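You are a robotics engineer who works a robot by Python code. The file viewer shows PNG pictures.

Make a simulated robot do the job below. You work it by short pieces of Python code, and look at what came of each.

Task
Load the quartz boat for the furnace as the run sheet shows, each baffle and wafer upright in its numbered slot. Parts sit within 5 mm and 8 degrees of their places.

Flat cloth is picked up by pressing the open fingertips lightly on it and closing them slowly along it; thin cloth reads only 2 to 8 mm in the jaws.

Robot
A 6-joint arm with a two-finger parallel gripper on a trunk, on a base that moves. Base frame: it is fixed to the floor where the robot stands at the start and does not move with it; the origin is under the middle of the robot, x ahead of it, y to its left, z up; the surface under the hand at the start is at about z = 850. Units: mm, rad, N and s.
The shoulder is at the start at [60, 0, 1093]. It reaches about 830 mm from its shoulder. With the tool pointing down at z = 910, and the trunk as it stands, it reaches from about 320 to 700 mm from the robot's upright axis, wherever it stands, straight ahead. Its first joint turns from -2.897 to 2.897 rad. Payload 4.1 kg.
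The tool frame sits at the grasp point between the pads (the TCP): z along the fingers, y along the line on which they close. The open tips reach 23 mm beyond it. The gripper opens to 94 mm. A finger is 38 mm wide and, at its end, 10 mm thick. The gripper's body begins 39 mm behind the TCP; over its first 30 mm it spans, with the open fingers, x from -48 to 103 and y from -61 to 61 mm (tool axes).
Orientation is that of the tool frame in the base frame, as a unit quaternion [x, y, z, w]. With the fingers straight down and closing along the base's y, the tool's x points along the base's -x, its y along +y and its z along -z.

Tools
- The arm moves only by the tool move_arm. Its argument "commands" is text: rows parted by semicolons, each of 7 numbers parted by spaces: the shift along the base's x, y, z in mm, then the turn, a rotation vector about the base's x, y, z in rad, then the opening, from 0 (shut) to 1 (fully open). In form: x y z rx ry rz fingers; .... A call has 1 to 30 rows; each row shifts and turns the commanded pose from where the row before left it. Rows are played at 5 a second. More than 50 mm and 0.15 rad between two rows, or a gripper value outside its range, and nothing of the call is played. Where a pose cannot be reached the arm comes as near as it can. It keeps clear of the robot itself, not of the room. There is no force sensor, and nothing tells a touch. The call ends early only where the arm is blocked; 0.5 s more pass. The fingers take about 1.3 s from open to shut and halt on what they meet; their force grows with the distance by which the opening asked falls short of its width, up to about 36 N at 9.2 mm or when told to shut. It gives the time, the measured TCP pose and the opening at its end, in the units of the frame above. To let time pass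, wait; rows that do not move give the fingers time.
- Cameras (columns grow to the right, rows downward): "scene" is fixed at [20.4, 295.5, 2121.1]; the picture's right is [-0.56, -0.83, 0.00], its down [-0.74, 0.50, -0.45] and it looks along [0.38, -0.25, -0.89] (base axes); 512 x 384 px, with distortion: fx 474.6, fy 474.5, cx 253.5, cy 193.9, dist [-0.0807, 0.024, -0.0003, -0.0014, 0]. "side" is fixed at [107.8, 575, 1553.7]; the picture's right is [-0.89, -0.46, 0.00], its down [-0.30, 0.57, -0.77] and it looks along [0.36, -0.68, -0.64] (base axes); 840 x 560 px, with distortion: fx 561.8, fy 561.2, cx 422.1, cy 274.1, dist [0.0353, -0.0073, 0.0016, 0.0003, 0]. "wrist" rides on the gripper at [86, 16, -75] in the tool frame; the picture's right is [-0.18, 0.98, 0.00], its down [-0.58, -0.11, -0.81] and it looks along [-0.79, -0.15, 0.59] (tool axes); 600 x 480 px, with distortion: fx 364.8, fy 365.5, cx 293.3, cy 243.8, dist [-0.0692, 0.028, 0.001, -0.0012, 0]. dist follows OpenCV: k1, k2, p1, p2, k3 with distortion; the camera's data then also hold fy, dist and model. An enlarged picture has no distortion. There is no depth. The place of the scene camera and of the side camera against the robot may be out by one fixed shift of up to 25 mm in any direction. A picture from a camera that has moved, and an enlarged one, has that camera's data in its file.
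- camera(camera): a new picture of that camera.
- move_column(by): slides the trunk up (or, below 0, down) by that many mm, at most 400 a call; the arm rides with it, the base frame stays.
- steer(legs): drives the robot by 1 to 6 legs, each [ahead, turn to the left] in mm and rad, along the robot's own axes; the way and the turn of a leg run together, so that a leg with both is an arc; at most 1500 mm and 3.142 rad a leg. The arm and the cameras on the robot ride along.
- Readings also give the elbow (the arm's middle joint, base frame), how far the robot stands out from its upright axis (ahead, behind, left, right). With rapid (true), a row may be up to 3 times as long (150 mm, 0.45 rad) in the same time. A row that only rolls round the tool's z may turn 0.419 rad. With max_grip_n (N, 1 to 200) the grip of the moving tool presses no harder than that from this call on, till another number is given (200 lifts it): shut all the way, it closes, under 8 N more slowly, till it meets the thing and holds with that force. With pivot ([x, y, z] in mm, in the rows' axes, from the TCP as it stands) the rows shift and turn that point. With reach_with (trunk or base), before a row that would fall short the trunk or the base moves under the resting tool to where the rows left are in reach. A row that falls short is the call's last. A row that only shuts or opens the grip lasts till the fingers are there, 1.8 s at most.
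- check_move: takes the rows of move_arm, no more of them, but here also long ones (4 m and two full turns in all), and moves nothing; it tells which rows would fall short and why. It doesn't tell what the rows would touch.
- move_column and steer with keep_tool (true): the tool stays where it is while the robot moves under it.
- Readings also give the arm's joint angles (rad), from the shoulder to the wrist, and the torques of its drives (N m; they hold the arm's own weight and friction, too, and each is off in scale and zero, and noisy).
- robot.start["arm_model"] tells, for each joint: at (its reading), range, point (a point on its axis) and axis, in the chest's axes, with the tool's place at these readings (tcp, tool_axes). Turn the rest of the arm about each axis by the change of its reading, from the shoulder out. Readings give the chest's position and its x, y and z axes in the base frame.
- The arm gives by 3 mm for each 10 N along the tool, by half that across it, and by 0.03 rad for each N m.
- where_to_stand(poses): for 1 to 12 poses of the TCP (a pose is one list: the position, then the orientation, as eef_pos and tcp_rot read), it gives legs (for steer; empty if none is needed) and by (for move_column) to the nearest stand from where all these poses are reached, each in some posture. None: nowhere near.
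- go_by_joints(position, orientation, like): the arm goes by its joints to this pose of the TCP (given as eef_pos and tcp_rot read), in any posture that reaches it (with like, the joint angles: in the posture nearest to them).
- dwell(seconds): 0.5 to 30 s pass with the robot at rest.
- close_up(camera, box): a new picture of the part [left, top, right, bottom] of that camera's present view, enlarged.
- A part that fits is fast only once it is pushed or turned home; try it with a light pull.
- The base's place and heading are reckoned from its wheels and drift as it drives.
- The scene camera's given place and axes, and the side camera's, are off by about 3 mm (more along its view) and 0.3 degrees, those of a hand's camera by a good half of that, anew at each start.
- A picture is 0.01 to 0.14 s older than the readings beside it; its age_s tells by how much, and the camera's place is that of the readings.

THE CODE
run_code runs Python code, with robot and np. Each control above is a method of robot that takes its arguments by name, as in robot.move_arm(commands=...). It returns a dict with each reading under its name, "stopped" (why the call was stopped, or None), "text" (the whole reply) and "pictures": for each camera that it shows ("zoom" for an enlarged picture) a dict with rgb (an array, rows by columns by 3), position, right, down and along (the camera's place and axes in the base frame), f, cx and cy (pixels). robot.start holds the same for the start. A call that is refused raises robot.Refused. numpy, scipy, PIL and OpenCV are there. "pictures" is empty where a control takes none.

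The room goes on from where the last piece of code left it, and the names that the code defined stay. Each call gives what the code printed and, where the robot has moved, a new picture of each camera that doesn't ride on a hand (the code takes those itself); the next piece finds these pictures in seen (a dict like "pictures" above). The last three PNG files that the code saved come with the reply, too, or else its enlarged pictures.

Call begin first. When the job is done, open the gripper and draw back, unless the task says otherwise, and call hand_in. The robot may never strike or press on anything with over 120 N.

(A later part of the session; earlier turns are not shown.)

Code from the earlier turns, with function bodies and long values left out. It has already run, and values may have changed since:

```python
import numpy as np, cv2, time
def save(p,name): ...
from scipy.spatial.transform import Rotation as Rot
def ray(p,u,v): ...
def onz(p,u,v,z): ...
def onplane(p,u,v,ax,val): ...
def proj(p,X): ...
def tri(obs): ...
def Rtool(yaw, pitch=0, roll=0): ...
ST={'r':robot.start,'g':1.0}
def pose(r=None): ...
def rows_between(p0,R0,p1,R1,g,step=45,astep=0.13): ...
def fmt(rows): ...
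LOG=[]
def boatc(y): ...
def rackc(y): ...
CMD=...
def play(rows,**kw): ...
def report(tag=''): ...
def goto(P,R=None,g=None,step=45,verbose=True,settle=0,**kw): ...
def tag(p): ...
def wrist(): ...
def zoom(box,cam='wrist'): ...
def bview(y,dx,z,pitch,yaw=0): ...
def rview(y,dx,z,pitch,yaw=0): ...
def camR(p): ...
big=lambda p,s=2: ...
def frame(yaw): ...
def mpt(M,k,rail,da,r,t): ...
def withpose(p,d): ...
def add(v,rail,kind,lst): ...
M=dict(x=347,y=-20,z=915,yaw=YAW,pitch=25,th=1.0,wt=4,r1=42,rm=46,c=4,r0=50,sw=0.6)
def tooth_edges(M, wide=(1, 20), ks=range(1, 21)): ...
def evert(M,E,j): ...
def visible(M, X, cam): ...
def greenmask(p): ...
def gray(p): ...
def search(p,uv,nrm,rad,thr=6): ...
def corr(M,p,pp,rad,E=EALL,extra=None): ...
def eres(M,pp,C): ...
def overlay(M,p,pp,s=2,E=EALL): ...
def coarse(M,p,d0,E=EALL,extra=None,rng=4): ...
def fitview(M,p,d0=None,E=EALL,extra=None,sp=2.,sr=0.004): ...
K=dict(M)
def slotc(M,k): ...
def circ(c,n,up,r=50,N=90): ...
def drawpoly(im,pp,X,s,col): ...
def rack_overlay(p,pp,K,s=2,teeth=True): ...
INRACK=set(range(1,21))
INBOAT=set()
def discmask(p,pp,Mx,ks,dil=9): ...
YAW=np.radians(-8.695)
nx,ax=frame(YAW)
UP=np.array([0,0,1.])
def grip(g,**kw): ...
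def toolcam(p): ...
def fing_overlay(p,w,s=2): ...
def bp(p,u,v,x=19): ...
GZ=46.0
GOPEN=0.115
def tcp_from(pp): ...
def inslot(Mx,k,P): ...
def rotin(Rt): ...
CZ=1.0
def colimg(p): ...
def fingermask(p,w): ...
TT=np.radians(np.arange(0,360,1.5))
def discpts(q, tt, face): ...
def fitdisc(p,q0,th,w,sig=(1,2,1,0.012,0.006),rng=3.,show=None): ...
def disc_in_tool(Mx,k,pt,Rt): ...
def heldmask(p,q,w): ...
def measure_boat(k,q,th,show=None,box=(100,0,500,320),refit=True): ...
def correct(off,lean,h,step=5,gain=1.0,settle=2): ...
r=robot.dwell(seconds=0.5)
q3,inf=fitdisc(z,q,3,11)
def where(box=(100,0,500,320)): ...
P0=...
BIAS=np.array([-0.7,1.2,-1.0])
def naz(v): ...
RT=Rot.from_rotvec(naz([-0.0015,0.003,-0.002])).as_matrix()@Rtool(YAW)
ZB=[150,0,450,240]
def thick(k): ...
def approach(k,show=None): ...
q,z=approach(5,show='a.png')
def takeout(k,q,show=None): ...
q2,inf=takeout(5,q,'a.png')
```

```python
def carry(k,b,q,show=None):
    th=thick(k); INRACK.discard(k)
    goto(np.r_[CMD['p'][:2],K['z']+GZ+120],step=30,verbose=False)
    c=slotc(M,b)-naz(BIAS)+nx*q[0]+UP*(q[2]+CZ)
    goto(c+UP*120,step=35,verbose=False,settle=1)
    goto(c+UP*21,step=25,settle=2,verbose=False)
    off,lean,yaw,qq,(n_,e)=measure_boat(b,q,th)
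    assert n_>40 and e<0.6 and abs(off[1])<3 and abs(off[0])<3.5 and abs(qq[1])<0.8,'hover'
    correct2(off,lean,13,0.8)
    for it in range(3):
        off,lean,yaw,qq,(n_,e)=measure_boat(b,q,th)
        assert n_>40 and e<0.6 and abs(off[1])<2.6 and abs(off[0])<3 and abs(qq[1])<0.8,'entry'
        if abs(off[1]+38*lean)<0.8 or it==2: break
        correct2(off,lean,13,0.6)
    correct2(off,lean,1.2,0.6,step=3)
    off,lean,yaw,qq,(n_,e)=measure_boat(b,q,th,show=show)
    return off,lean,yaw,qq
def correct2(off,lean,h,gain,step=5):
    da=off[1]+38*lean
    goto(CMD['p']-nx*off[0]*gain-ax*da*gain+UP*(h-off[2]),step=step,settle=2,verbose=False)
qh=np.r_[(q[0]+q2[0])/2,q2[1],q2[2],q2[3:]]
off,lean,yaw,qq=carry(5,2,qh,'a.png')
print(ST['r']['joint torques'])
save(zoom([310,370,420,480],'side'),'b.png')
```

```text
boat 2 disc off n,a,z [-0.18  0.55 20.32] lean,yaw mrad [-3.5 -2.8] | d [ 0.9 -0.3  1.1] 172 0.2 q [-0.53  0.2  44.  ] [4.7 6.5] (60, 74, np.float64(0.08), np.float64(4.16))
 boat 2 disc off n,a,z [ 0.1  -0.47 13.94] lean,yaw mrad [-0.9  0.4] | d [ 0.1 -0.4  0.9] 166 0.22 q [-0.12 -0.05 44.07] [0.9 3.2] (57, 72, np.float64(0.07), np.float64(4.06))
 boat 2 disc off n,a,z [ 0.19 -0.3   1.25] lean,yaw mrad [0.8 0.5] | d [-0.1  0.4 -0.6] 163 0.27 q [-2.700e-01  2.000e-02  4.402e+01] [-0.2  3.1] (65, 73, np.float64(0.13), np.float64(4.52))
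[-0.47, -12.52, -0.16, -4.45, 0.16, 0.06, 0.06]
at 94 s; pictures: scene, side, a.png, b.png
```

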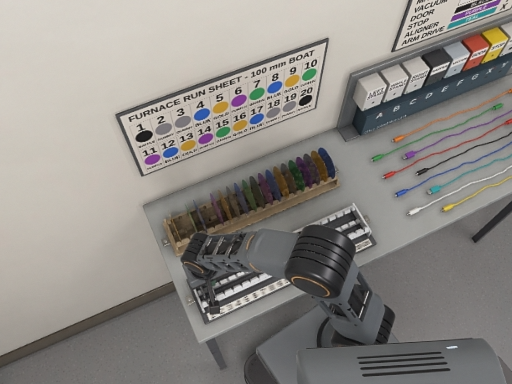

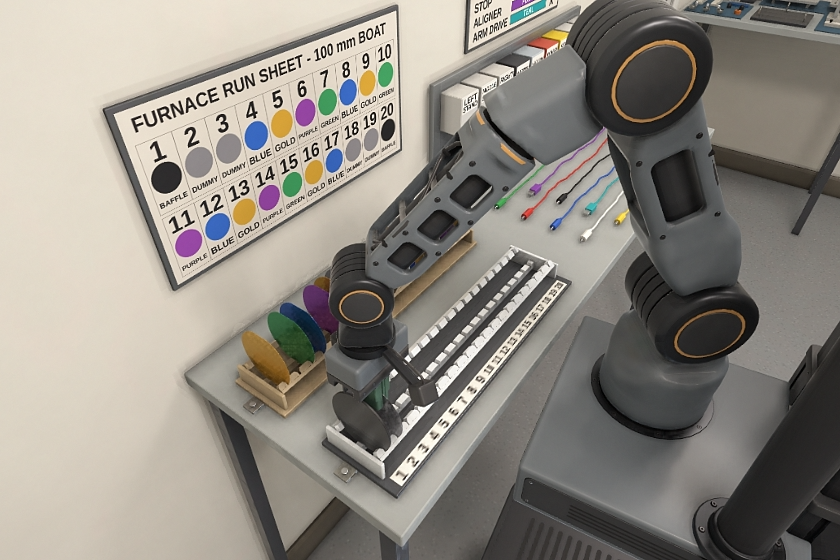

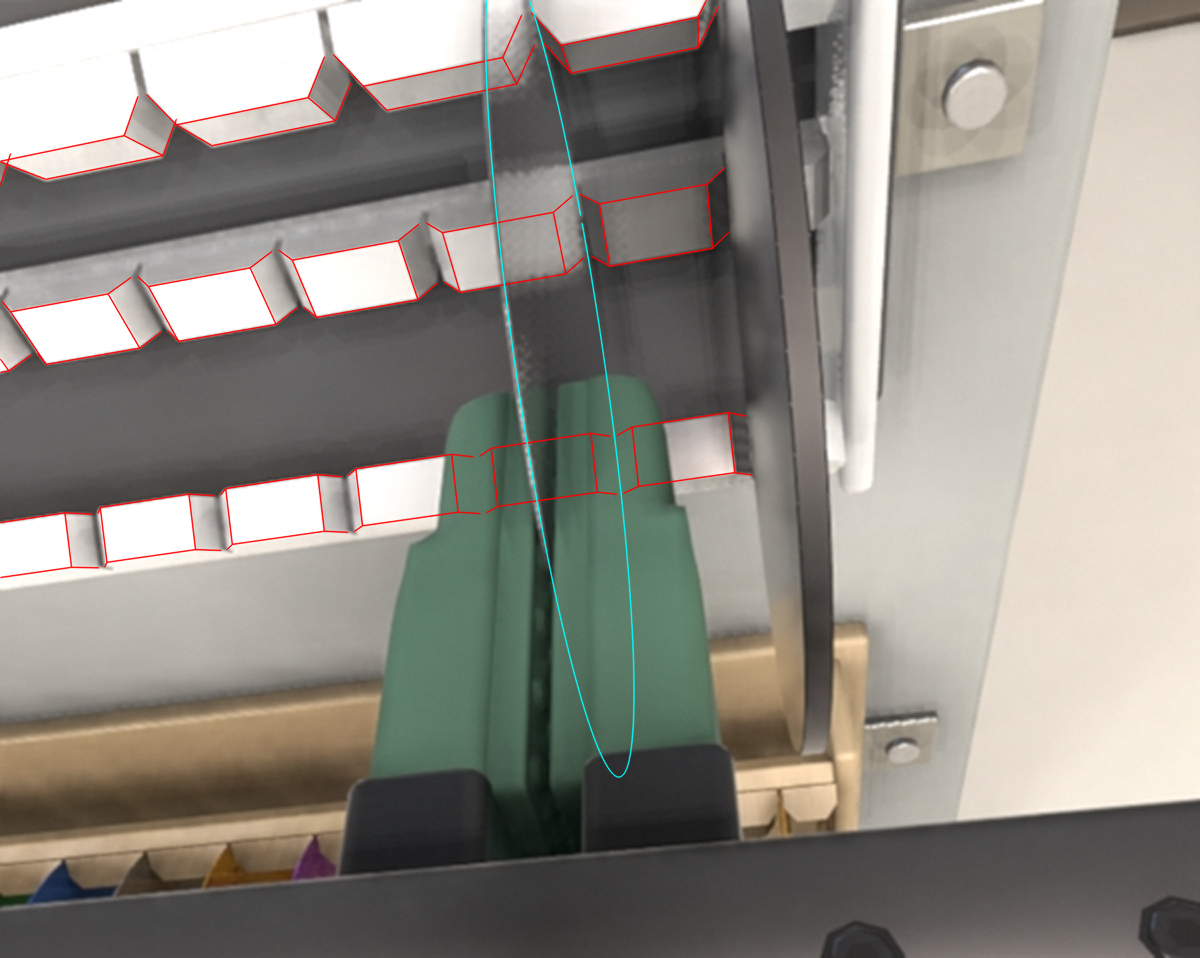

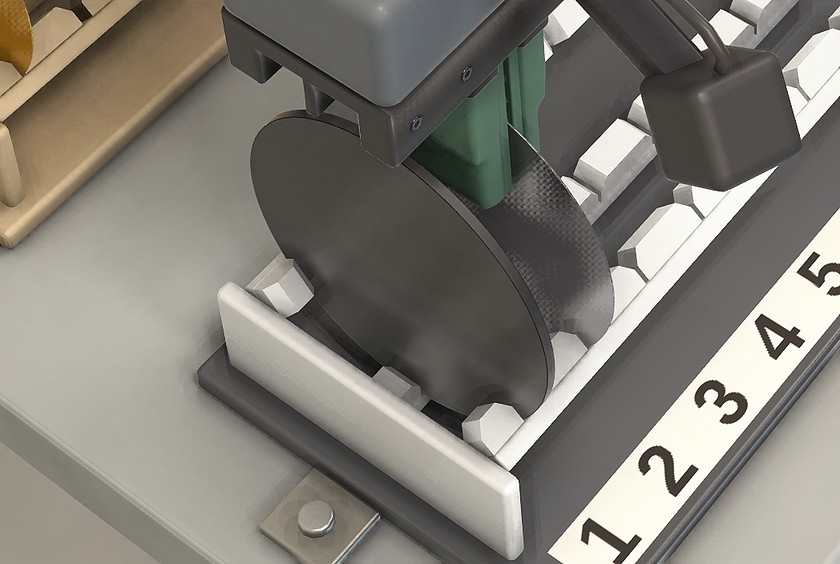

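```python
def release(b,q,th):
    grip(GOPEN); ST['r']=robot.dwell(seconds=0.5); INBOAT.add(b)
    assert 8<ST['r']['width']<13,'opening'
    z=zoom(ZB); q3,inf=fitdisc(z,q,th,11,rng=2.0)
    print(' released',b,'w',ST['r']['width'],q3[:3].round(2),(q3[3:]*1e3).round(1),inf)
    assert abs(q3[1]+30*q3[3])<2.5,'lean'
    goto(CMD['p']+UP*36,step=12,verbose=False)
    goto(np.r_[CMD['p'][:2],M['z']+105],step=25,verbose=False)
def measure_boat(k,q,th,show=None,box=(100,0,500,320)):
    z=zoom(box); z['mask']=np.zeros(z['rgb'].shape[:2],bool)
    mk=heldmask(z,q,th)|discmask(z,z,M,INBOAT,13)
    d,C,e=fitview(M,z,extra=mk,sp=1.,sr=0.0012); pp=withpose(z,d); pt,Rt=tcp_from(pp)
    qq,inf=fitdisc(zoom(ZB),q,th,th,rng=1.0,sig=(0.7,1,0.7,0.006,0.004))
    c=pt+Rt@q[:3]; nn=Rt@Rot.from_rotvec([q[3],0,q[4]]).apply([0,1,0])
    off=inslot(M,k,c)-[0,0,CZ]; lean=nn[2]; yaw=-nn@nx
    print(' boat',k,'off',off.round(2),'lean,yaw',np.round([lean*1e3,yaw*1e3],1),'| d',d[:3].round(1),len(C[0]),round(e,2),'q',qq[:3].round(1),inf[0],float(inf[3]))
    if show:
        im=overlay(M,z,pp,s=1); drawpoly(im,toolcam(z),discpts(q,TT,0),1,(0,255,255)); ST['im_boat']=im
    assert np.abs(d[:3]).max()<3.2,'pose fit'
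    return off,lean,yaw,qq,(len(C[0]),e)
PLAN={1:2,2:5,3:8,4:4,5:1,6:6,7:3,8:9,9:7,10:10,11:12,12:13,13:14,14:17,15:16,16:19,17:20,18:15,19:18,20:11}
def cycle(b):
    k=PLAN[b]; th=thick(k); print('== slot',b,'from',k)
    q,z=approach(k); ST['im_pick']=z['rgb']
    q2,inf=takeout(k,q)
    w=ST['r']['width']
    assert (1.8<w<3.5 if th>2 else 0.15<w<1.2) and abs(q2[1])<0.8 and inf[3]>3.5,'not held'
    qh=np.r_[(q[0]+q2[0])/2,-0.15 if th>2 else 0.,(q[2]+q2[2])/2,0,0.003]; ST['qh']=qh
    off,lean,yaw,qq=carry(k,b,qh,show=True)
    assert abs(off[1])<1.3 and -1<off[2]<3 and abs(qq[1])<0.9,'not seated'
    release(b,qh,th)
    return np.hstack([ST['im_pick'],ST['im_boat']])
release(2,qh,0.7)
t0=time.time()
save(cycle(3),'a.png');print(time.time()-t0)
save(zoom([300,350,440,490],'side'),'b.png')
```

```text
released 2 w 10.4 [-2.900e-01 -4.000e-02  4.401e+01] [0.4 3.2] (67, 74, np.float64(0.13), np.float64(4.54))
== slot 3 from 8
 hover 8 pred [-1.9  -0.65 82.3 ] fit [-1.83 -0.32 82.32] [-0.2  3. ] (71, 72, np.float64(0.1), np.float64(4.83))
 grip  8 pred [-0.56  0.48 44.8 ] fit [-1.31  0.14 44.64] [-0.3  1.7] (75, 77, np.float64(0.09), np.float64(4.91)) pad off 0.38
 held 8 w 0.2 0.2 fit [-1.37 -0.1  44.61] [0.5 4.1] (75, 76, np.float64(0.04), np.float64(5.12))
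 boat 3 off [-0.07 -2.34 21.04] lean,yaw [0.6 0.5] | d [ 0.1 -0.4  1.2] 184 0.21 q [-1.5 -0.1 44.6] 66 3.99
 boat 3 off [-0.52  0.26 12.61] lean,yaw [0.8 0.8] | d [-0.2 -1.2  0.1] 179 0.26 q [-1.4 -0.1 44.6] 59 4.27
 boat 3 off [0.32 0.76 1.38] lean,yaw [-0.1  1.1] | d [-0.  -0.6 -0.4] 181 0.23 q [-1.4 -0.3 44.6] 62 4.15
 released 3 w 10.2 [-1.550e+00  1.000e-02  4.462e+01] [14.2  4.7] (69, 82, np.float64(0.16), np.float64(4.19))
33.21559381484985
at 117 s; pictures: scene, side, a.png, b.png
```

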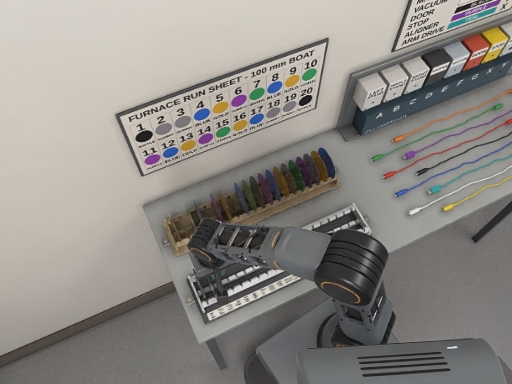

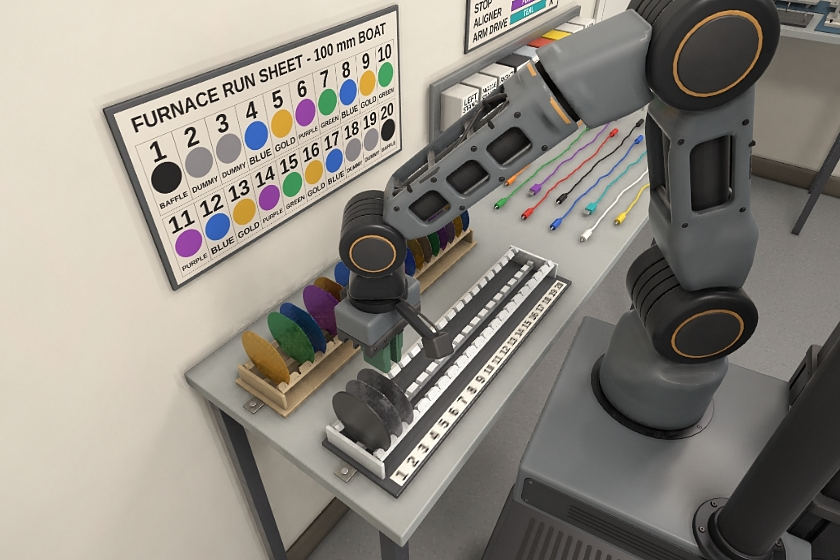

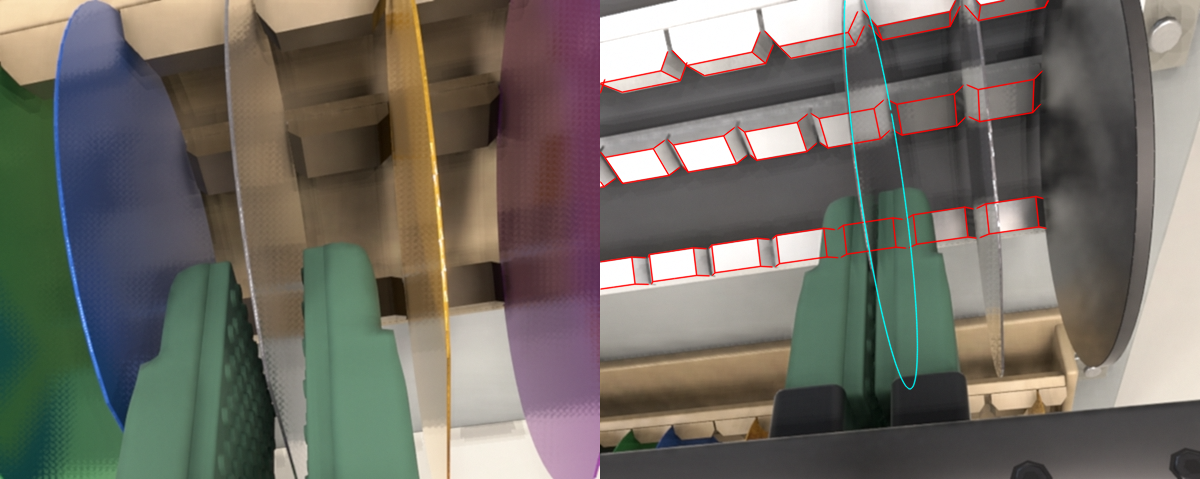

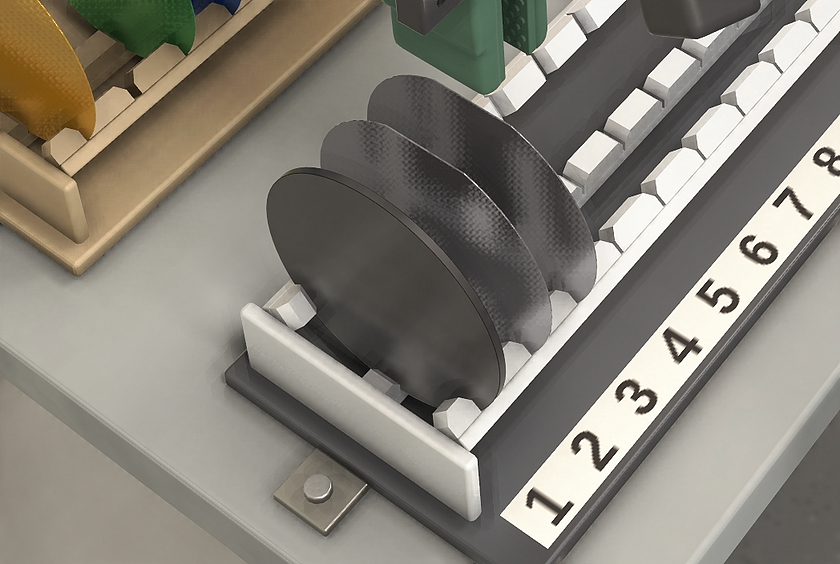

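```python
def cycle(b):
    k=PLAN[b]; th=thick(k); print('== slot',b,'from',k)
    q,z=approach(k); ST['im_pick']=z['rgb']; ST['q']=q
    q2,inf=takeout(k,q)
    w=ST['r']['width']
    qh=np.r_[(q[0]+q2[0])/2,-0.15 if th>2 else 0.,(q[2]+q2[2])/2,0,0.003]; ST['qh']=qh
    assert (1.8<w<3.5 if th>2 else w<1.3) and abs(q2[1])<0.8 and abs(q2[2]-q[2])<1.5 and inf[3]>3.5 and inf[2]<0.4,'not held'
    off,lean,yaw,qq=carry(k,b,qh,show=True)
    assert abs(off[1])<1.3 and -1<off[2]<3 and abs(qq[1])<0.9,'not seated'
    release(b,qh,th)
    return np.hstack([ST['im_pick'],ST['im_boat']])
def batch(bs):
    ims=[]
    try:
        for b in bs: ims.append(cycle(b))
    finally:
        if ims: save(np.vstack(ims),'a.png')
        save(zoom([300,200,600,500],'side'),'b.png')
batch([4,5,6])
```

```text
== slot 4 from 4
 hover 4 pred [-1.11  0.6  81.91] fit [-1.01  0.09 81.91] [5.4 1.4] (66, 70, np.float64(0.18), np.float64(4.62))
 grip  4 pred [-2.11 -0.19 43.67] fit [-2.21 -0.42 43.7 ] [4.7 0.7] (77, 78, np.float64(0.14), np.float64(5.14)) pad off -0.03
 held 4 w 0.1 0.1 fit [-1.67 -0.18 43.89] [1.1 2.1] (76, 76, np.float64(0.09), np.float64(4.93))
 boat 4 off [ 0.23 -3.15 20.94] lean,yaw [-0.8  0.8] | d [-0.4  0.1  0.1] 183 0.21 q [-1.8 -0.2 43.9] 76 4.84
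Traceback (most recent call last):
  File "code28", line 20, in <module>
    batch([4,5,6])
    ~~~~~^^^^^^^^^
  File "code28", line 16, in batch
    for b in bs: ims.append(cycle(b))
                            ~~~~~^^^
  File "code28", line 9, in cycle
    off,lean,yaw,qq=carry(k,b,qh,show=True)
                    ~~~~~^^^^^^^^^^^^^^^^^^
  File "code26", line 9, in carry
    assert n_>40 and e<0.6 and abs(off[1])<3 and abs(off[0])<3.5 and abs(qq[1])<0.8,'hover'
           ^^^^^^^^^^^^^^^^^^^^^^^^^^^^^^^^^^^^^^^^^^^^^^^^^^^^^^^^^^^^^^^^^^^^^^^^
AssertionError: hover
at 127 s; pictures: scene, side, b.png
```

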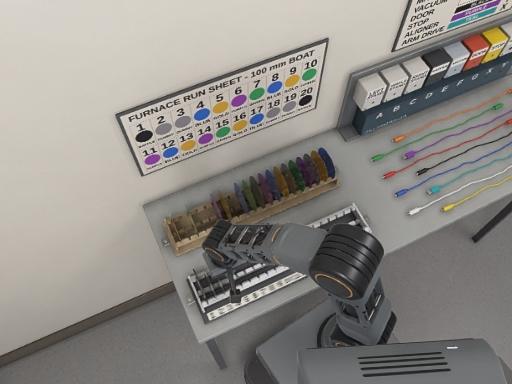

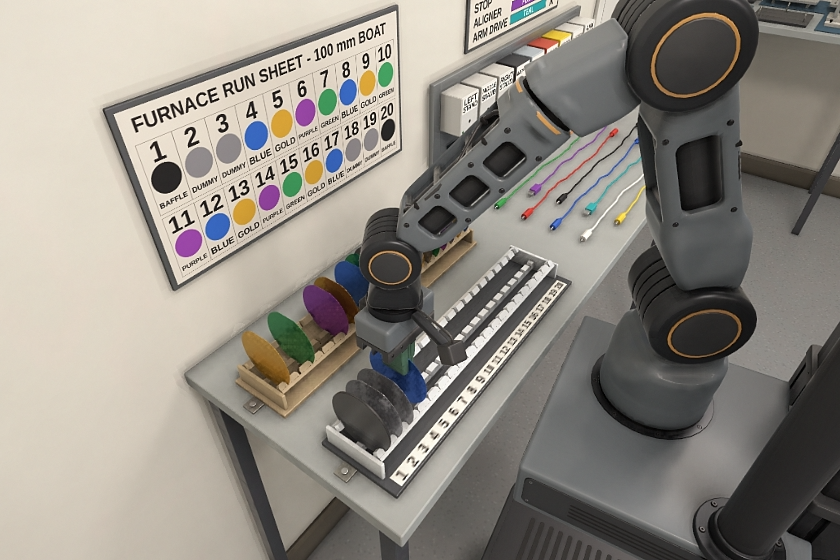

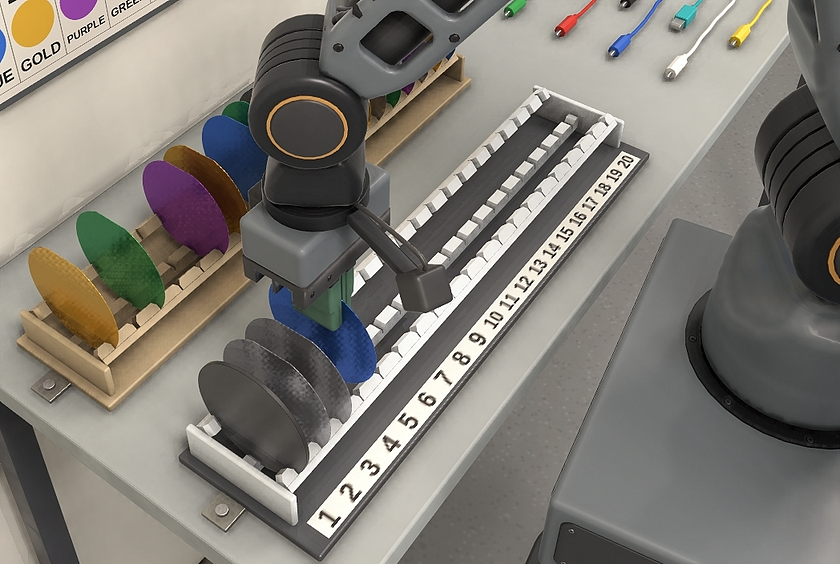

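```python
qh=ST['qh'];report()
ST['r']=robot.dwell(seconds=2);report();_=measure_boat(4,qh,0.7)
play([[0,0,0,0,0,0,0]]*3);report();_=measure_boat(4,qh,0.7)
goto(CMD['p']+UP*3,settle=2);_=measure_boat(4,qh,0.7)
goto(CMD['p']-UP*3,settle=2);_=measure_boat(4,qh,0.7)
for L in LOG[-9:]: print(L['t'],(L['p']-L['cp']).round(1),L['q'],L['chest'])
```

```text
at [372.5 151.6 984.1] err [ 0.2 -2.5 -1.6] rot [ 1. -1.  6.] w 0.1 t 126.9 chz 1092.3
 at [372.9 151.8 984.1] err [ 0.6 -2.3 -1.6] rot [ 1. -1.  4.] w 0.1 t 128.9 chz 1092.3
 boat 4 off [ 0.84 -3.14 20.79] lean,yaw [-0.3 -0.6] | d [-0. -0. -0.] 177 0.34 q [-1.8 -0.2 43.9] 72 4.84
 at [372.8 151.8 984.1] err [ 0.5 -2.3 -1.6] rot [ 1. -1.  4.] w 0.1 t 129.6 chz 1092.3
 boat 4 off [ 0.84 -3.14 20.79] lean,yaw [-0.3 -0.6] | d [-0. -0. -0.] 171 0.34 q [-1.8 -0.2 43.8] 73 4.8
 at [372.5 152.6 987.4] err [ 0.2 -1.5 -1.3] rot [ 1. -1.  4.] w 0.1 t 130.3 chz 1092.3
 boat 4 off [ 0.9  -2.08 23.98] lean,yaw [-0.2  0.8] | d [-0.8 -0.6  0.5] 176 0.21 q [-1.8 -0.2 43.9] 76 4.76
 at [372.9 152.2 983. ] err [ 0.6 -1.9 -2.7] rot [ 1. -1.  4.] w 0.1 t 131.0 chz 1092.3
 boat 4 off [ 0.95 -1.82 19.99] lean,yaw [-1.   0.6] | d [ 0.7 -0.   0. ] 181 0.21 q [-1.8 -0.2 43.9] 76 4.74
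120.0 [-1.3  0.4 -2.5] [-0.251, 0.668, 0.0, 1.55, 0.0, 0.925, 0.4] [0.4, -0.6, 1092.3]
121.0 [-1.2  0.6 -2.7] [-0.251, 0.668, 0.0, 1.55, 0.0, 0.925, 0.401] [0.5, -0.6, 1092.3]
122.8 [ 0.5  0.2 -0.8] [-0.25, 0.642, 0.0, 1.536, 0.0, 0.965, 0.398] [0.4, -0.6, 1092.3]
123.9 [-1.   0.2 -2.6] [-0.251, 0.511, 0.0, 1.428, 0.0, 1.204, 0.4] [0.4, -0.7, 1092.2]
125.7 [ 1.  -0.3 -1.8] [-0.454, 0.017, 0.0, 2.101, 0.0, 1.025, 0.602] [0.7, -0.5, 1092.3]
126.9 [ 0.2 -2.5 -1.6] [-0.45, 0.202, 0.0, 2.22, 0.0, 0.721, 0.6] [0.2, -0.7, 1092.3]
129.6 [ 0.5 -2.3 -1.6] [-0.45, 0.202, 0.0, 2.22, 0.0, 0.721, 0.6] [0.5, -0.6, 1092.3]
130.3 [ 0.2 -1.5 -1.3] [-0.452, 0.199, 0.0, 2.215, 0.0, 0.731, 0.602] [0.5, -0.6, 1092.3]
131.0 [ 0.6 -1.9 -2.7] [-0.454, 0.208, 0.0, 2.217, 0.0, 0.719, 0.602] [0.5, -0.6, 1092.3]
at 131 s; pictures: scene, side, 289_zoom.png, 291_zoom.png, 292_zoom.png
```

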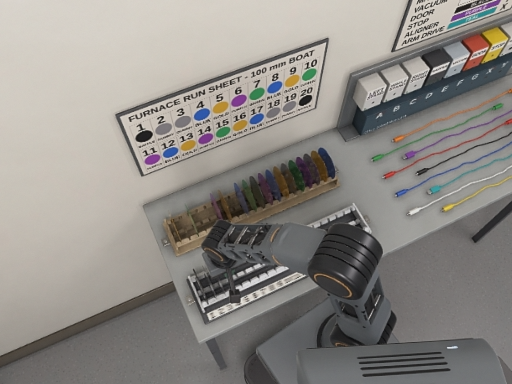

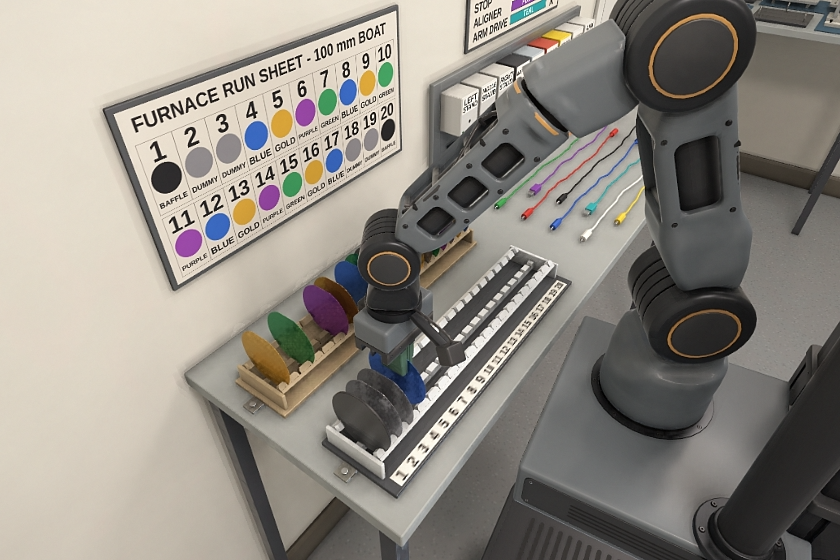

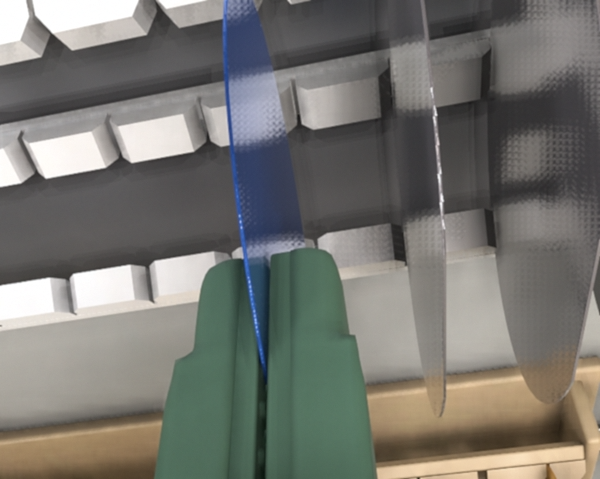

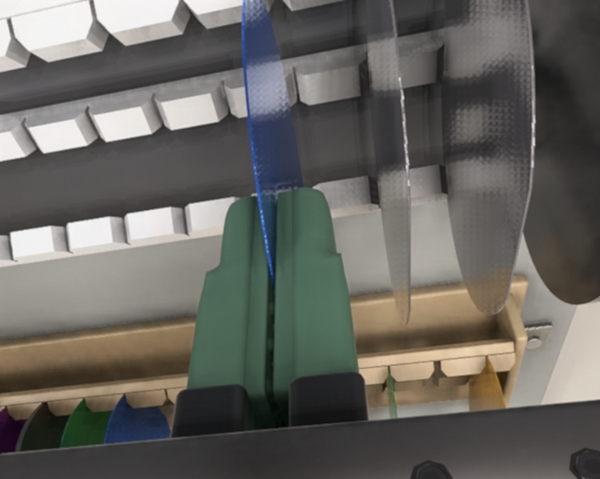

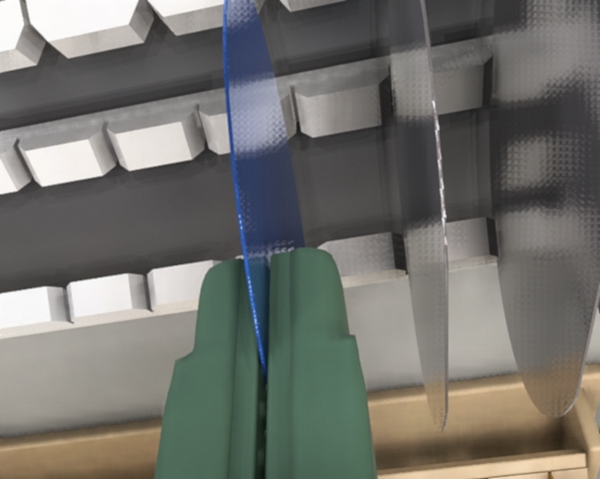

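```python
def lower(b,q,th,show=True):
    for it in range(4):
        off,lean,yaw,qq,(n_,e)=measure_boat(b,q,th)
        assert n_>40 and e<0.6 and abs(off[1])<5 and abs(off[0])<4 and abs(qq[1])<0.8 and off[2]>16,'hover'
        if abs(off[1]+38*lean)<1.3 and abs(off[0])<1.5: break
        correct2(off,lean,19,0.7)
    correct2(off,lean,12.5,0.6)
    for it in range(4):
        off,lean,yaw,qq,(n_,e)=measure_boat(b,q,th)
        assert n_>40 and e<0.6 and abs(off[1])<2.6 and abs(off[0])<3 and abs(qq[1])<0.8,'entry'
        if abs(off[1]+38*lean)<0.7 or it==3: break
        correct2(off,lean,12.5,0.6)
    correct2(off,lean,1.2,0.5,step=3)
    off,lean,yaw,qq,(n_,e)=measure_boat(b,q,th,show=show)
    return off,lean,yaw,qq
def carry(k,b,q,show=None):
    th=thick(k); INRACK.discard(k)
    goto(np.r_[CMD['p'][:2],K['z']+GZ+120],step=30,verbose=False)
    c=slotc(M,b)-naz([BIAS[0],0.3,BIAS[2]])+nx*q[0]+UP*(q[2]+CZ)
    goto(c+UP*120,step=35,verbose=False,settle=1)
    goto(c+UP*21,step=25,settle=2,verbose=False)
    return lower(b,q,th,show)
off,lean,yaw,qq=lower(4,qh,0.7)
assert abs(off[1])<1.3 and -1<off[2]<3 and abs(qq[1])<0.9
release(4,qh,0.7); save(np.hstack([ST['im_pick'],ST['im_boat']]),'c.png')
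batch([5,6])
```

```text
boat 4 off [ 0.95 -1.82 19.98] lean,yaw [-1.1  0.6] | d [ 0.7 -0.   0. ] 181 0.21 q [-1.8 -0.2 43.9] 76 4.87
 boat 4 off [-0.68 -0.   18.96] lean,yaw [-0.9  1. ] | d [-0.2 -0.8  0.7] 171 0.23 q [-1.8 -0.2 43.9] 76 4.78
 boat 4 off [-0.66  0.14 13.35] lean,yaw [-1.   0.9] | d [-0.3 -0.3 -0.6] 174 0.22 q [-1.8 -0.2 43.9] 76 4.75
 boat 4 off [0.28 1.   0.68] lean,yaw [-3.5  0.5] | d [0.3 0.2 0.6] 169 0.27 q [-1.8 -0.5 43.9] 74 4.56
 released 4 w 10.8 [-1.82 -0.52 43.86] [9.  4.4] (72, 78, np.float64(0.09), np.float64(4.45))
== slot 5 from 1
 hover 1 pred [-0.62  1.63 80.45] fit [-0.54  0.68 80.42] [-4.5  0.9] (71, 71, np.float64(0.08), np.float64(5.26))
 grip  1 pred [-1.8  -0.27 42.74] fit [-1.2  -0.84 42.9 ] [-7.1 -0.4] (76, 77, np.float64(0.17), np.float64(5.29)) pad off -0.8
 grip  1 pred [-1.11  1.31 42.91] fit [-0.66  0.49 43.  ] [-7.3  1. ] (75, 76, np.float64(0.13), np.float64(5.36)) pad off 0.52
 held 1 w 0.1 0.1 fit [4.000e-02 1.000e-02 4.322e+01] [-2.   2.2] (73, 73, np.float64(0.08), np.float64(5.45))
 boat 5 off [-1.9  -0.34 19.35] lean,yaw [1.3 0.6] | d [-0.4  0.2 -0.5] 171 0.23 q [-0.2 -0.1 43.1] 74 4.82
 boat 5 off [-0.53  0.23 19.16] lean,yaw [ 1.  -0.1] | d [-1.  -0.7  0.4] 169 0.21 q [-0.1 -0.1 43.1] 74 4.78
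 boat 5 off [ 0.05  1.74 13.64] lean,yaw [1.7 0.5] | d [ 0.9 -0.8  1. ] 162 0.26 q [-0.2 -0.1 43.1] 73 4.61
 boat 5 off [ 1.55  0.05 12.5 ] lean,yaw [1.8 0.1] | d [ 0.8 -1.4  0.8] 170 0.24 q [-0.2 -0.1 43.1] 74 4.75
 boat 5 off [ 0.82 -0.76  0.94] lean,yaw [3. 0.] | d [ 1.4 -0.5 -0.2] 170 0.25 q [ 0.1  0.1 43.2] 72 4.91
 released 5 w 11.3 [-0.48  0.11 43.04] [-4.1  3.6] (74, 74, np.float64(0.12), np.float64(4.94))
== slot 6 from 6
 hover 6 pred [-0.38 -1.22 81.78] fit [-0.42 -1.1  81.68] [ 3.1 -0.4] (68, 70, np.float64(0.13), np.float64(4.3))
 grip  6 pred [ 0.78  0.63 42.89] fit [ 0.65  0.55 42.92] [0.3 4.7] (72, 74, np.float64(0.12), np.float64(4.68)) pad off 0.81
 grip  6 pred [ 0.72  0.53 43.13] fit [ 0.74  0.48 43.13] [1.2 4.4] (73, 74, np.float64(0.14), np.float64(4.59)) pad off 0.77
 grip  6 pred [ 0.12 -0.42 45.66] fit [-0.47 -1.22 45.5 ] [-1.   3.4] (72, 74, np.float64(0.13), np.float64(4.59)) pad off -1.0
 grip  6 pred [ 0.3 -0.4 44.6] fit [-0.52 -0.22 44.36] [1.  3.6] (72, 74, np.float64(0.17), np.float64(4.58)) pad off 0.06
 held 6 w 0.5 0.5 fit [-0.37 -0.06 44.42] [0.4 3.4] (72, 72, np.float64(0.08), np.float64(4.86))
 boat 6 off [-1.57  0.92 19.5 ] lean,yaw [ 1.6 -0.5] | d [ 1.3 -0.9  0.6] 178 0.21 q [-0.6 -0.1 44.3] 74 4.72
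 boat 6 off [-0.34  0.62 19.68] lean,yaw [ 1.8 -0.7] | d [ 0.1 -0.7 -0.2] 166 0.22 q [-0.6 -0.1 44.4] 74 4.66
 boat 6 off [-0.02 -0.73 13.13] lean,yaw [ 0.9 -0.4] | d [-0.2 -1.9 -0.6] 164 0.23 q [-0.6 -0.1 44.3] 74 4.65
 boat 6 off [1.14 0.41 1.43] lean,yaw [ 1.1 -0.4] | d [ 0.3 -0.7  0.2] 160 0.25 q [-0.5 -0.2 44.4] 71 4.43
 released 6 w 10.3 [-0.   -0.17 44.56] [1.5 3.1] (73, 74, np.float64(0.23), np.float64(4.36))
at 174 s; pictures: scene, side, c.png, a.png, b.png
```

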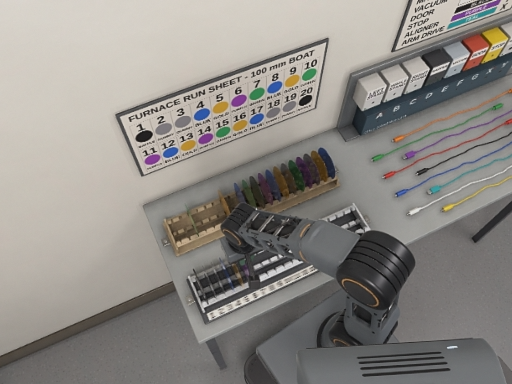

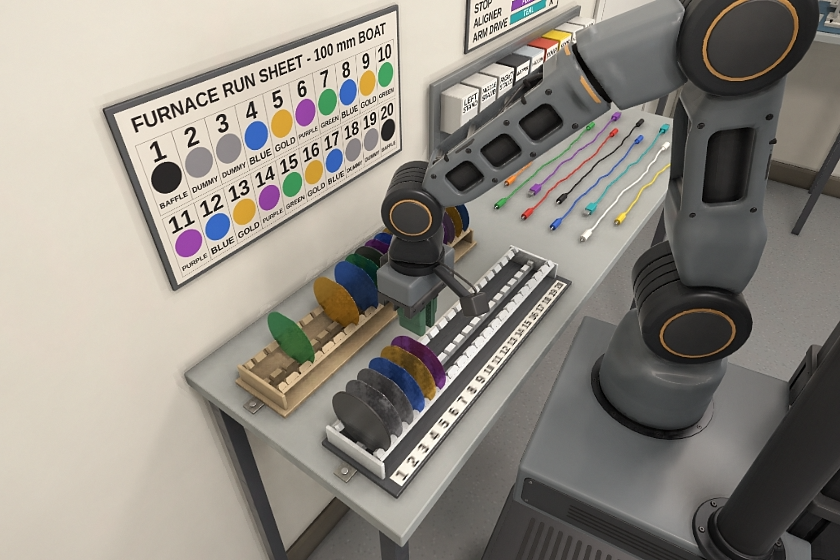

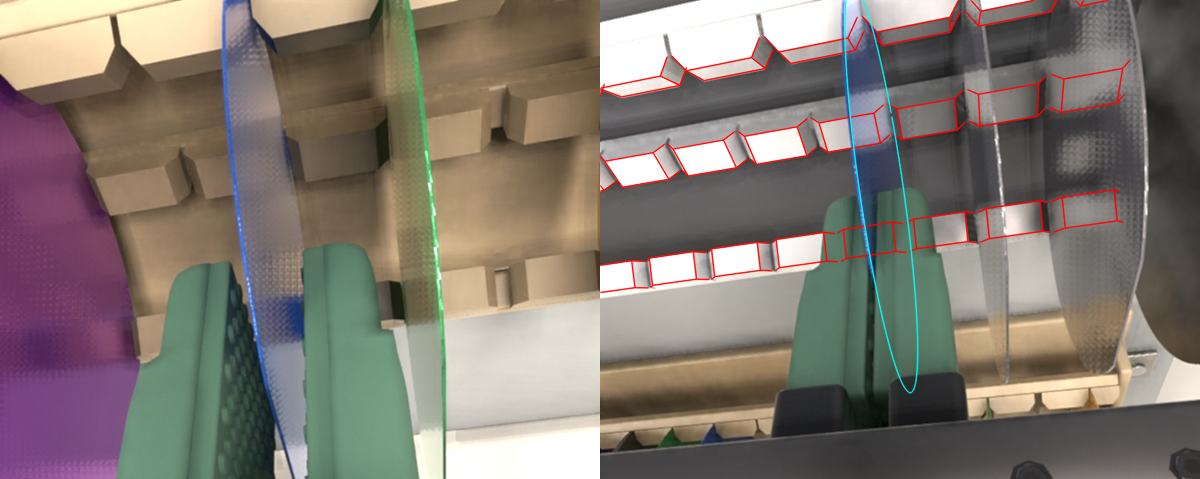

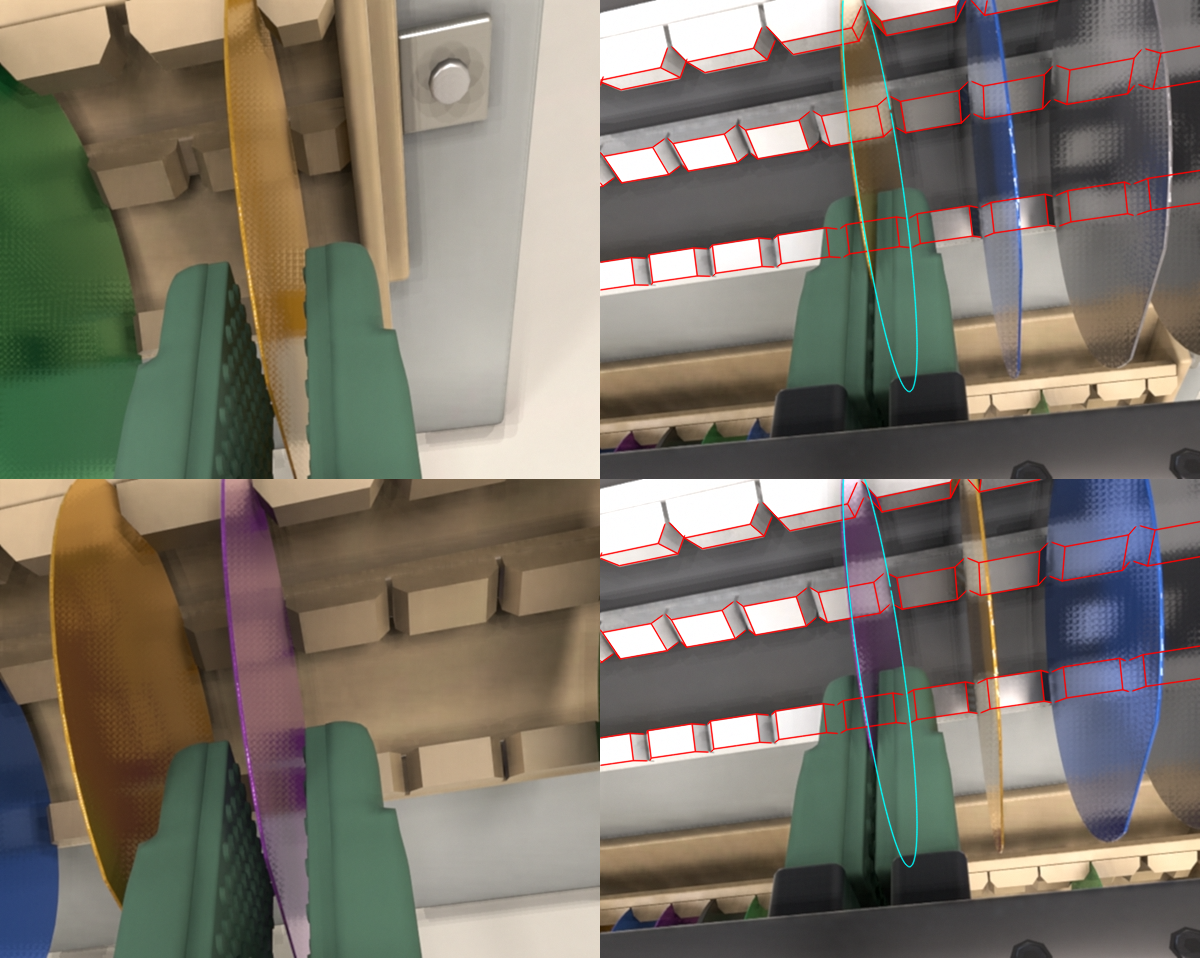

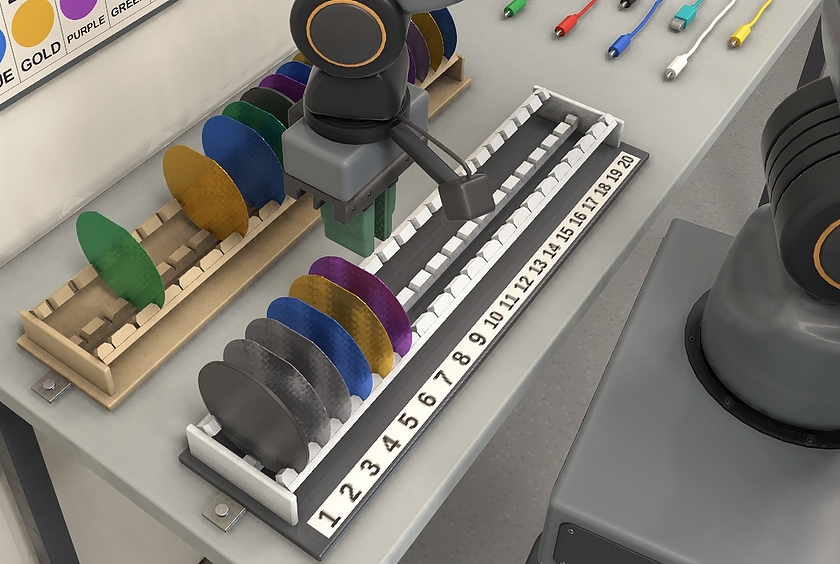

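```python
_c2=correct2
def correct2(off,lean,h,gain,step=5):
    return _c2(off,lean,1.6 if h<2 else h,gain,step)
batch([7,8,9,10])
```

```text
== slot 7 from 3
 hover 3 pred [-0.34 -0.72 83.19] fit [-0.42  0.21 83.2 ] [6.4 1. ] (70, 71, np.float64(0.13), np.float64(4.38))
 grip  3 pred [-0.22  0.17 43.86] fit [-0.25  0.18 43.91] [6.2 0.3] (74, 76, np.float64(0.14), np.float64(4.83)) pad off 0.62
 grip  3 pred [-0.2   0.05 43.98] fit [-1.300e-01 -3.000e-02  4.403e+01] [6.6 0.3] (72, 74, np.float64(0.15), np.float64(4.73)) pad off 0.42
 held 3 w 0.5 0.5 fit [ 1.20e-01 -3.00e-02  4.41e+01] [1.1 2.9] (73, 73, np.float64(0.1), np.float64(4.77))
 boat 7 off [-1.82  1.34 21.58] lean,yaw [ 0.4 -1. ] | d [-0.5  0.6  0.4] 176 0.21 q [-0.  -0.  44.1] 72 4.72
 boat 7 off [ 0.34  0.32 18.98] lean,yaw [ 2.  -0.6] | d [ 1.  -0.1 -0.3] 165 0.21 q [ 0.  -0.1 44.1] 73 4.46
 boat 7 off [-1.000e-02 -3.500e-01  1.171e+01] lean,yaw [ 0.9 -0.7] | d [ 0.3 -1.4  0.9] 173 0.23 q [-0.1 -0.  44.1] 70 4.48
 boat 7 off [ 1.22 -0.33  2.05] lean,yaw [ 0.9 -0.7] | d [-0.  -0.8  0.5] 161 0.28 q [ 0.1 -0.  44.1] 72 4.61
 released 7 w 10.2 [ 0.43  0.08 44.23] [-0.7  5.6] (70, 72, np.float64(0.17), np.float64(4.28))
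== slot 8 from 9
 hover 9 pred [-0.9  -1.52 82.46] fit [-0.77 -1.2  82.5 ] [4.  1.3] (69, 70, np.float64(0.07), np.float64(5.07))
 grip  9 pred [-0.91 -0.9  44.39] fit [-1.01 -0.17 44.39] [4.4 2.4] (75, 76, np.float64(0.14), np.float64(5.16)) pad off 0.21
 held 9 w 0.1 0.1 fit [-1.23  0.26 44.36] [5.  4.9] (74, 75, np.float64(0.09), np.float64(5.22))
 boat 8 off [-0.68  0.8  19.36] lean,yaw [ 0.1 -0.9] | d [ 0.4 -1.9  0.3] 170 0.23 q [-0.8 -0.  44.5] 74 4.92
 boat 8 off [ 0.61  0.68 12.7 ] lean,yaw [ 1.4 -0.4] | d [ 0.1 -0.4  0.6] 167 0.23 q [-0.8 -0.1 44.5] 74 4.84
 boat 8 off [ 0.26 -0.11 12.72] lean,yaw [ 1.7 -0.2] | d [ 0.4 -0.5  0.6] 164 0.23 q [-0.8 -0.  44.5] 74 4.79
 boat 8 off [ 0.78 -0.83  2.49] lean,yaw [ 3.1 -0.2] | d [ 0.9 -0.8 -0.3] 164 0.28 q [-0.8  0.2 44.5] 74 4.83
 released 8 w 11.2 [-1.04  0.49 44.42] [1.5 5.9] (78, 79, np.float64(0.09), np.float64(4.91))
== slot 9 from 7
 hover 7 pred [-2.21 -0.34 81.8 ] fit [-2.24  0.   81.8 ] [6.7 1.7] (73, 73, np.float64(0.07), np.float64(4.97))
 grip  7 pred [-1.17 -0.97 44.66] fit [-2.12 -0.26 44.51] [6.7 1.1] (75, 79, np.float64(0.15), np.float64(4.94)) pad off 0.19
 held 7 w 0.7 0.7 fit [ 0.29  0.94 45.01] [ 7.1 11.8] (70, 73, np.float64(0.21), np.float64(4.25))
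Traceback (most recent call last):
  File "code31", line 5, in <module>
    batch([7,8,9,10])
    ~~~~~^^^^^^^^^^^^
  File "code28", line 16, in batch
    for b in bs: ims.append(cycle(b))
                            ~~~~~^^^
  File "code28", line 8, in cycle
    assert (1.8<w<3.5 if th>2 else w<1.3) and abs(q2[1])<0.8 and abs(q2[2]-q[2])<1.5 and inf[3]>3.5 and inf[2]<0.4,'not held'
           ^^^^^^^^^^^^^^^^^^^^^^^^^^^^^^^^^^^^^^^^^^^^^^^^^^^^^^^^^^^^^^^^^^^^^^^^^^^^^^^^^^^^^^^^^^^^^^^^^^^^^^^
AssertionError: not held
at 222 s; pictures: scene, side, a.png, b.png
```

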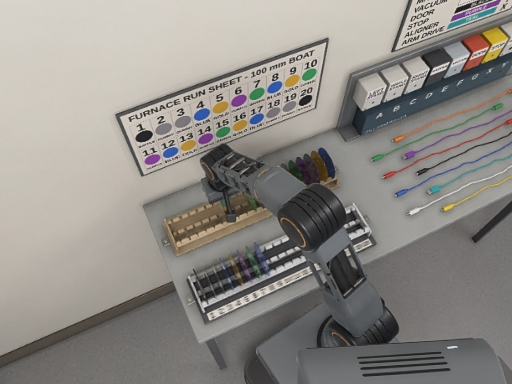

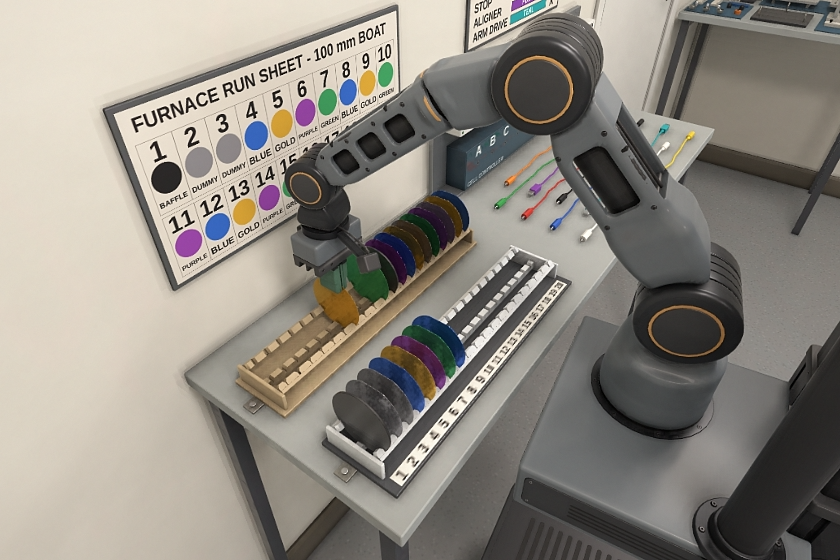

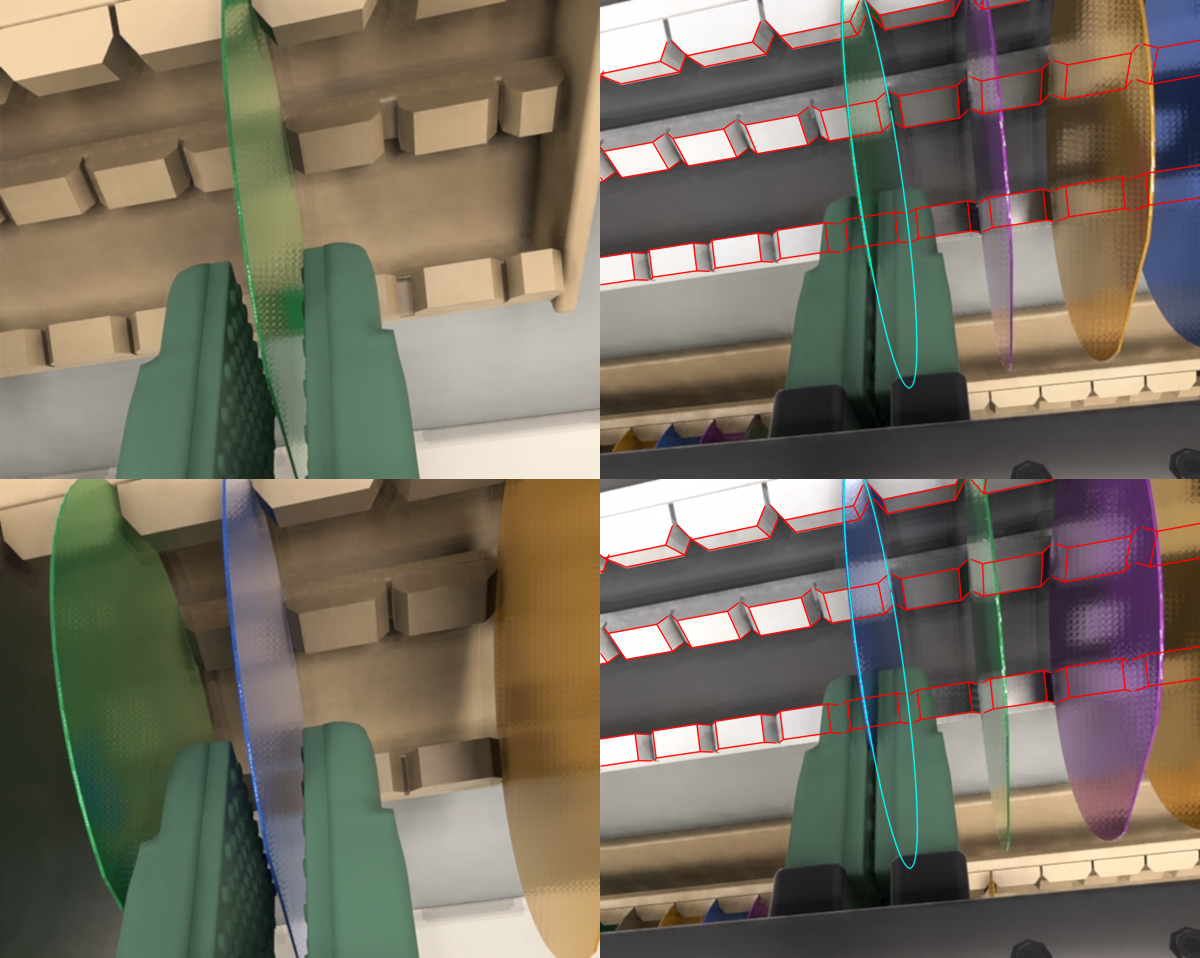

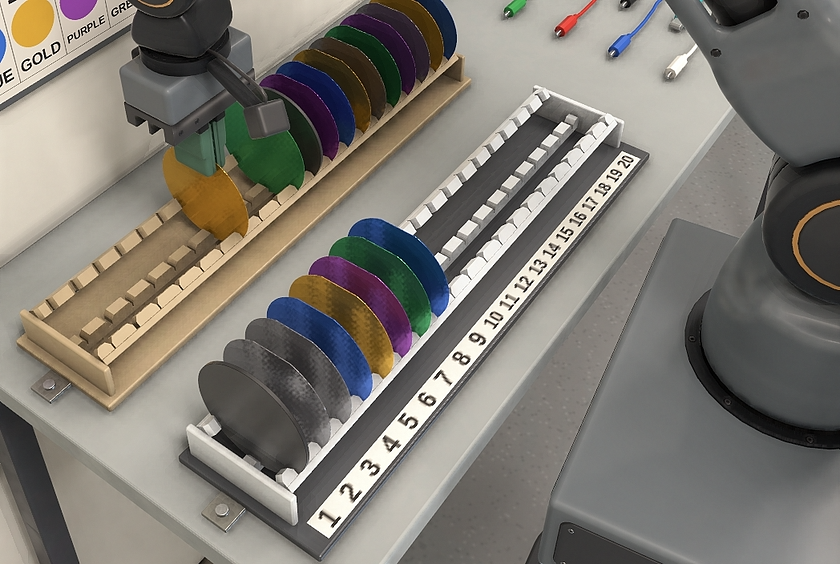

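```python
print(ST['r']['text'])
for L in LOG[-6:]: print(L['t'],L['w'],(L['p']).round(1),(L['p']-L['cp']).round(1),L['tq'])
z=zoom(ZB); pt,Rt=tcp_from(z); q0=disc_in_tool(K,7,pt,Rt)
print(fitdisc(z,q0,0.7,0.7,show='a.png'),q0)
save(zoom([300,245,400,335],'side'),'b.png')
save(ST['im_pick'],'c.png')
```

```text
time: 222.1
eef_pos: [546.3, 53.1, 980.8]
tcp_rot: [0.075, 0.997, 0.0, 0.0]
width: 0.7
joint angles: [-0.108, 0.574, 0.0, 1.656, 0.002, 0.911, 0.258]
joint torques: [-0.69, -16.48, -0.15, -6.2, 0.18, 0.12, 0.03]
elbow: [261.7, 16.6, 1337.3]
joints allow a turn about the tool's z of: [2.618, -3.142]
trunk travel left (down, up): [-523.0, 67.0]
robot x, y, heading: [0.6, -3.6, 0.001]
stands out: [595.0, 255.0, 268.0, 268.0]
chest position: [0.6, -0.6, 1092.3]
chest axes: [[1.0, 0.0, -0.0001], [0.0, 1.0, -0.0001], [0.0001, 0.0001, 1.0]]
212.5 11.2 [ 358.7   55.7 1021.9] [ 0.8  0.6 -2. ] [-0.28, -7.4, -0.12, -5.71, 0.16, 0.03, 0.02]
213.9 11.2 [ 545.2   52.1 1023.2] [-0.3 -0.3 -2.1] [-0.03, -16.13, -0.06, -5.91, 0.1, 0.0, -0.01]
214.7 11.2 [ 544.1   52.6 1002.1] [-1.4  0.2 -2.2] [-0.26, -16.64, -0.22, -6.15, 0.18, 0.05, 0.03]
215.8 11.2 [543.9  53.1 964.4] [-1.6  0.6 -1.9] [-0.37, -17.0, -0.09, -5.5, 0.15, 0.07, 0.02]
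220.4 0.7 [543.   52.4 964.3] [-2.5 -0.1 -2. ] [-0.37, -16.57, -0.21, -5.84, 0.16, 0.06, 0.01]
222.1 0.7 [546.3  53.1 980.8] [ 0.8  0.6 -1.5] [-0.69, -16.48, -0.15, -6.2, 0.18, 0.12, 0.03]
(array([-1.18506748e+00, -3.51081884e-01,  5.99409297e+01,  6.95667634e-03,
        3.27048598e-03]), (71, 72, np.float64(0.08), np.float64(5.04))) [-1.77474700e+00 -1.19091209e+00  5.97390057e+01  2.88488433e-03
  1.03857402e-03]
at 222 s; pictures: a.png, b.png, c.png
```

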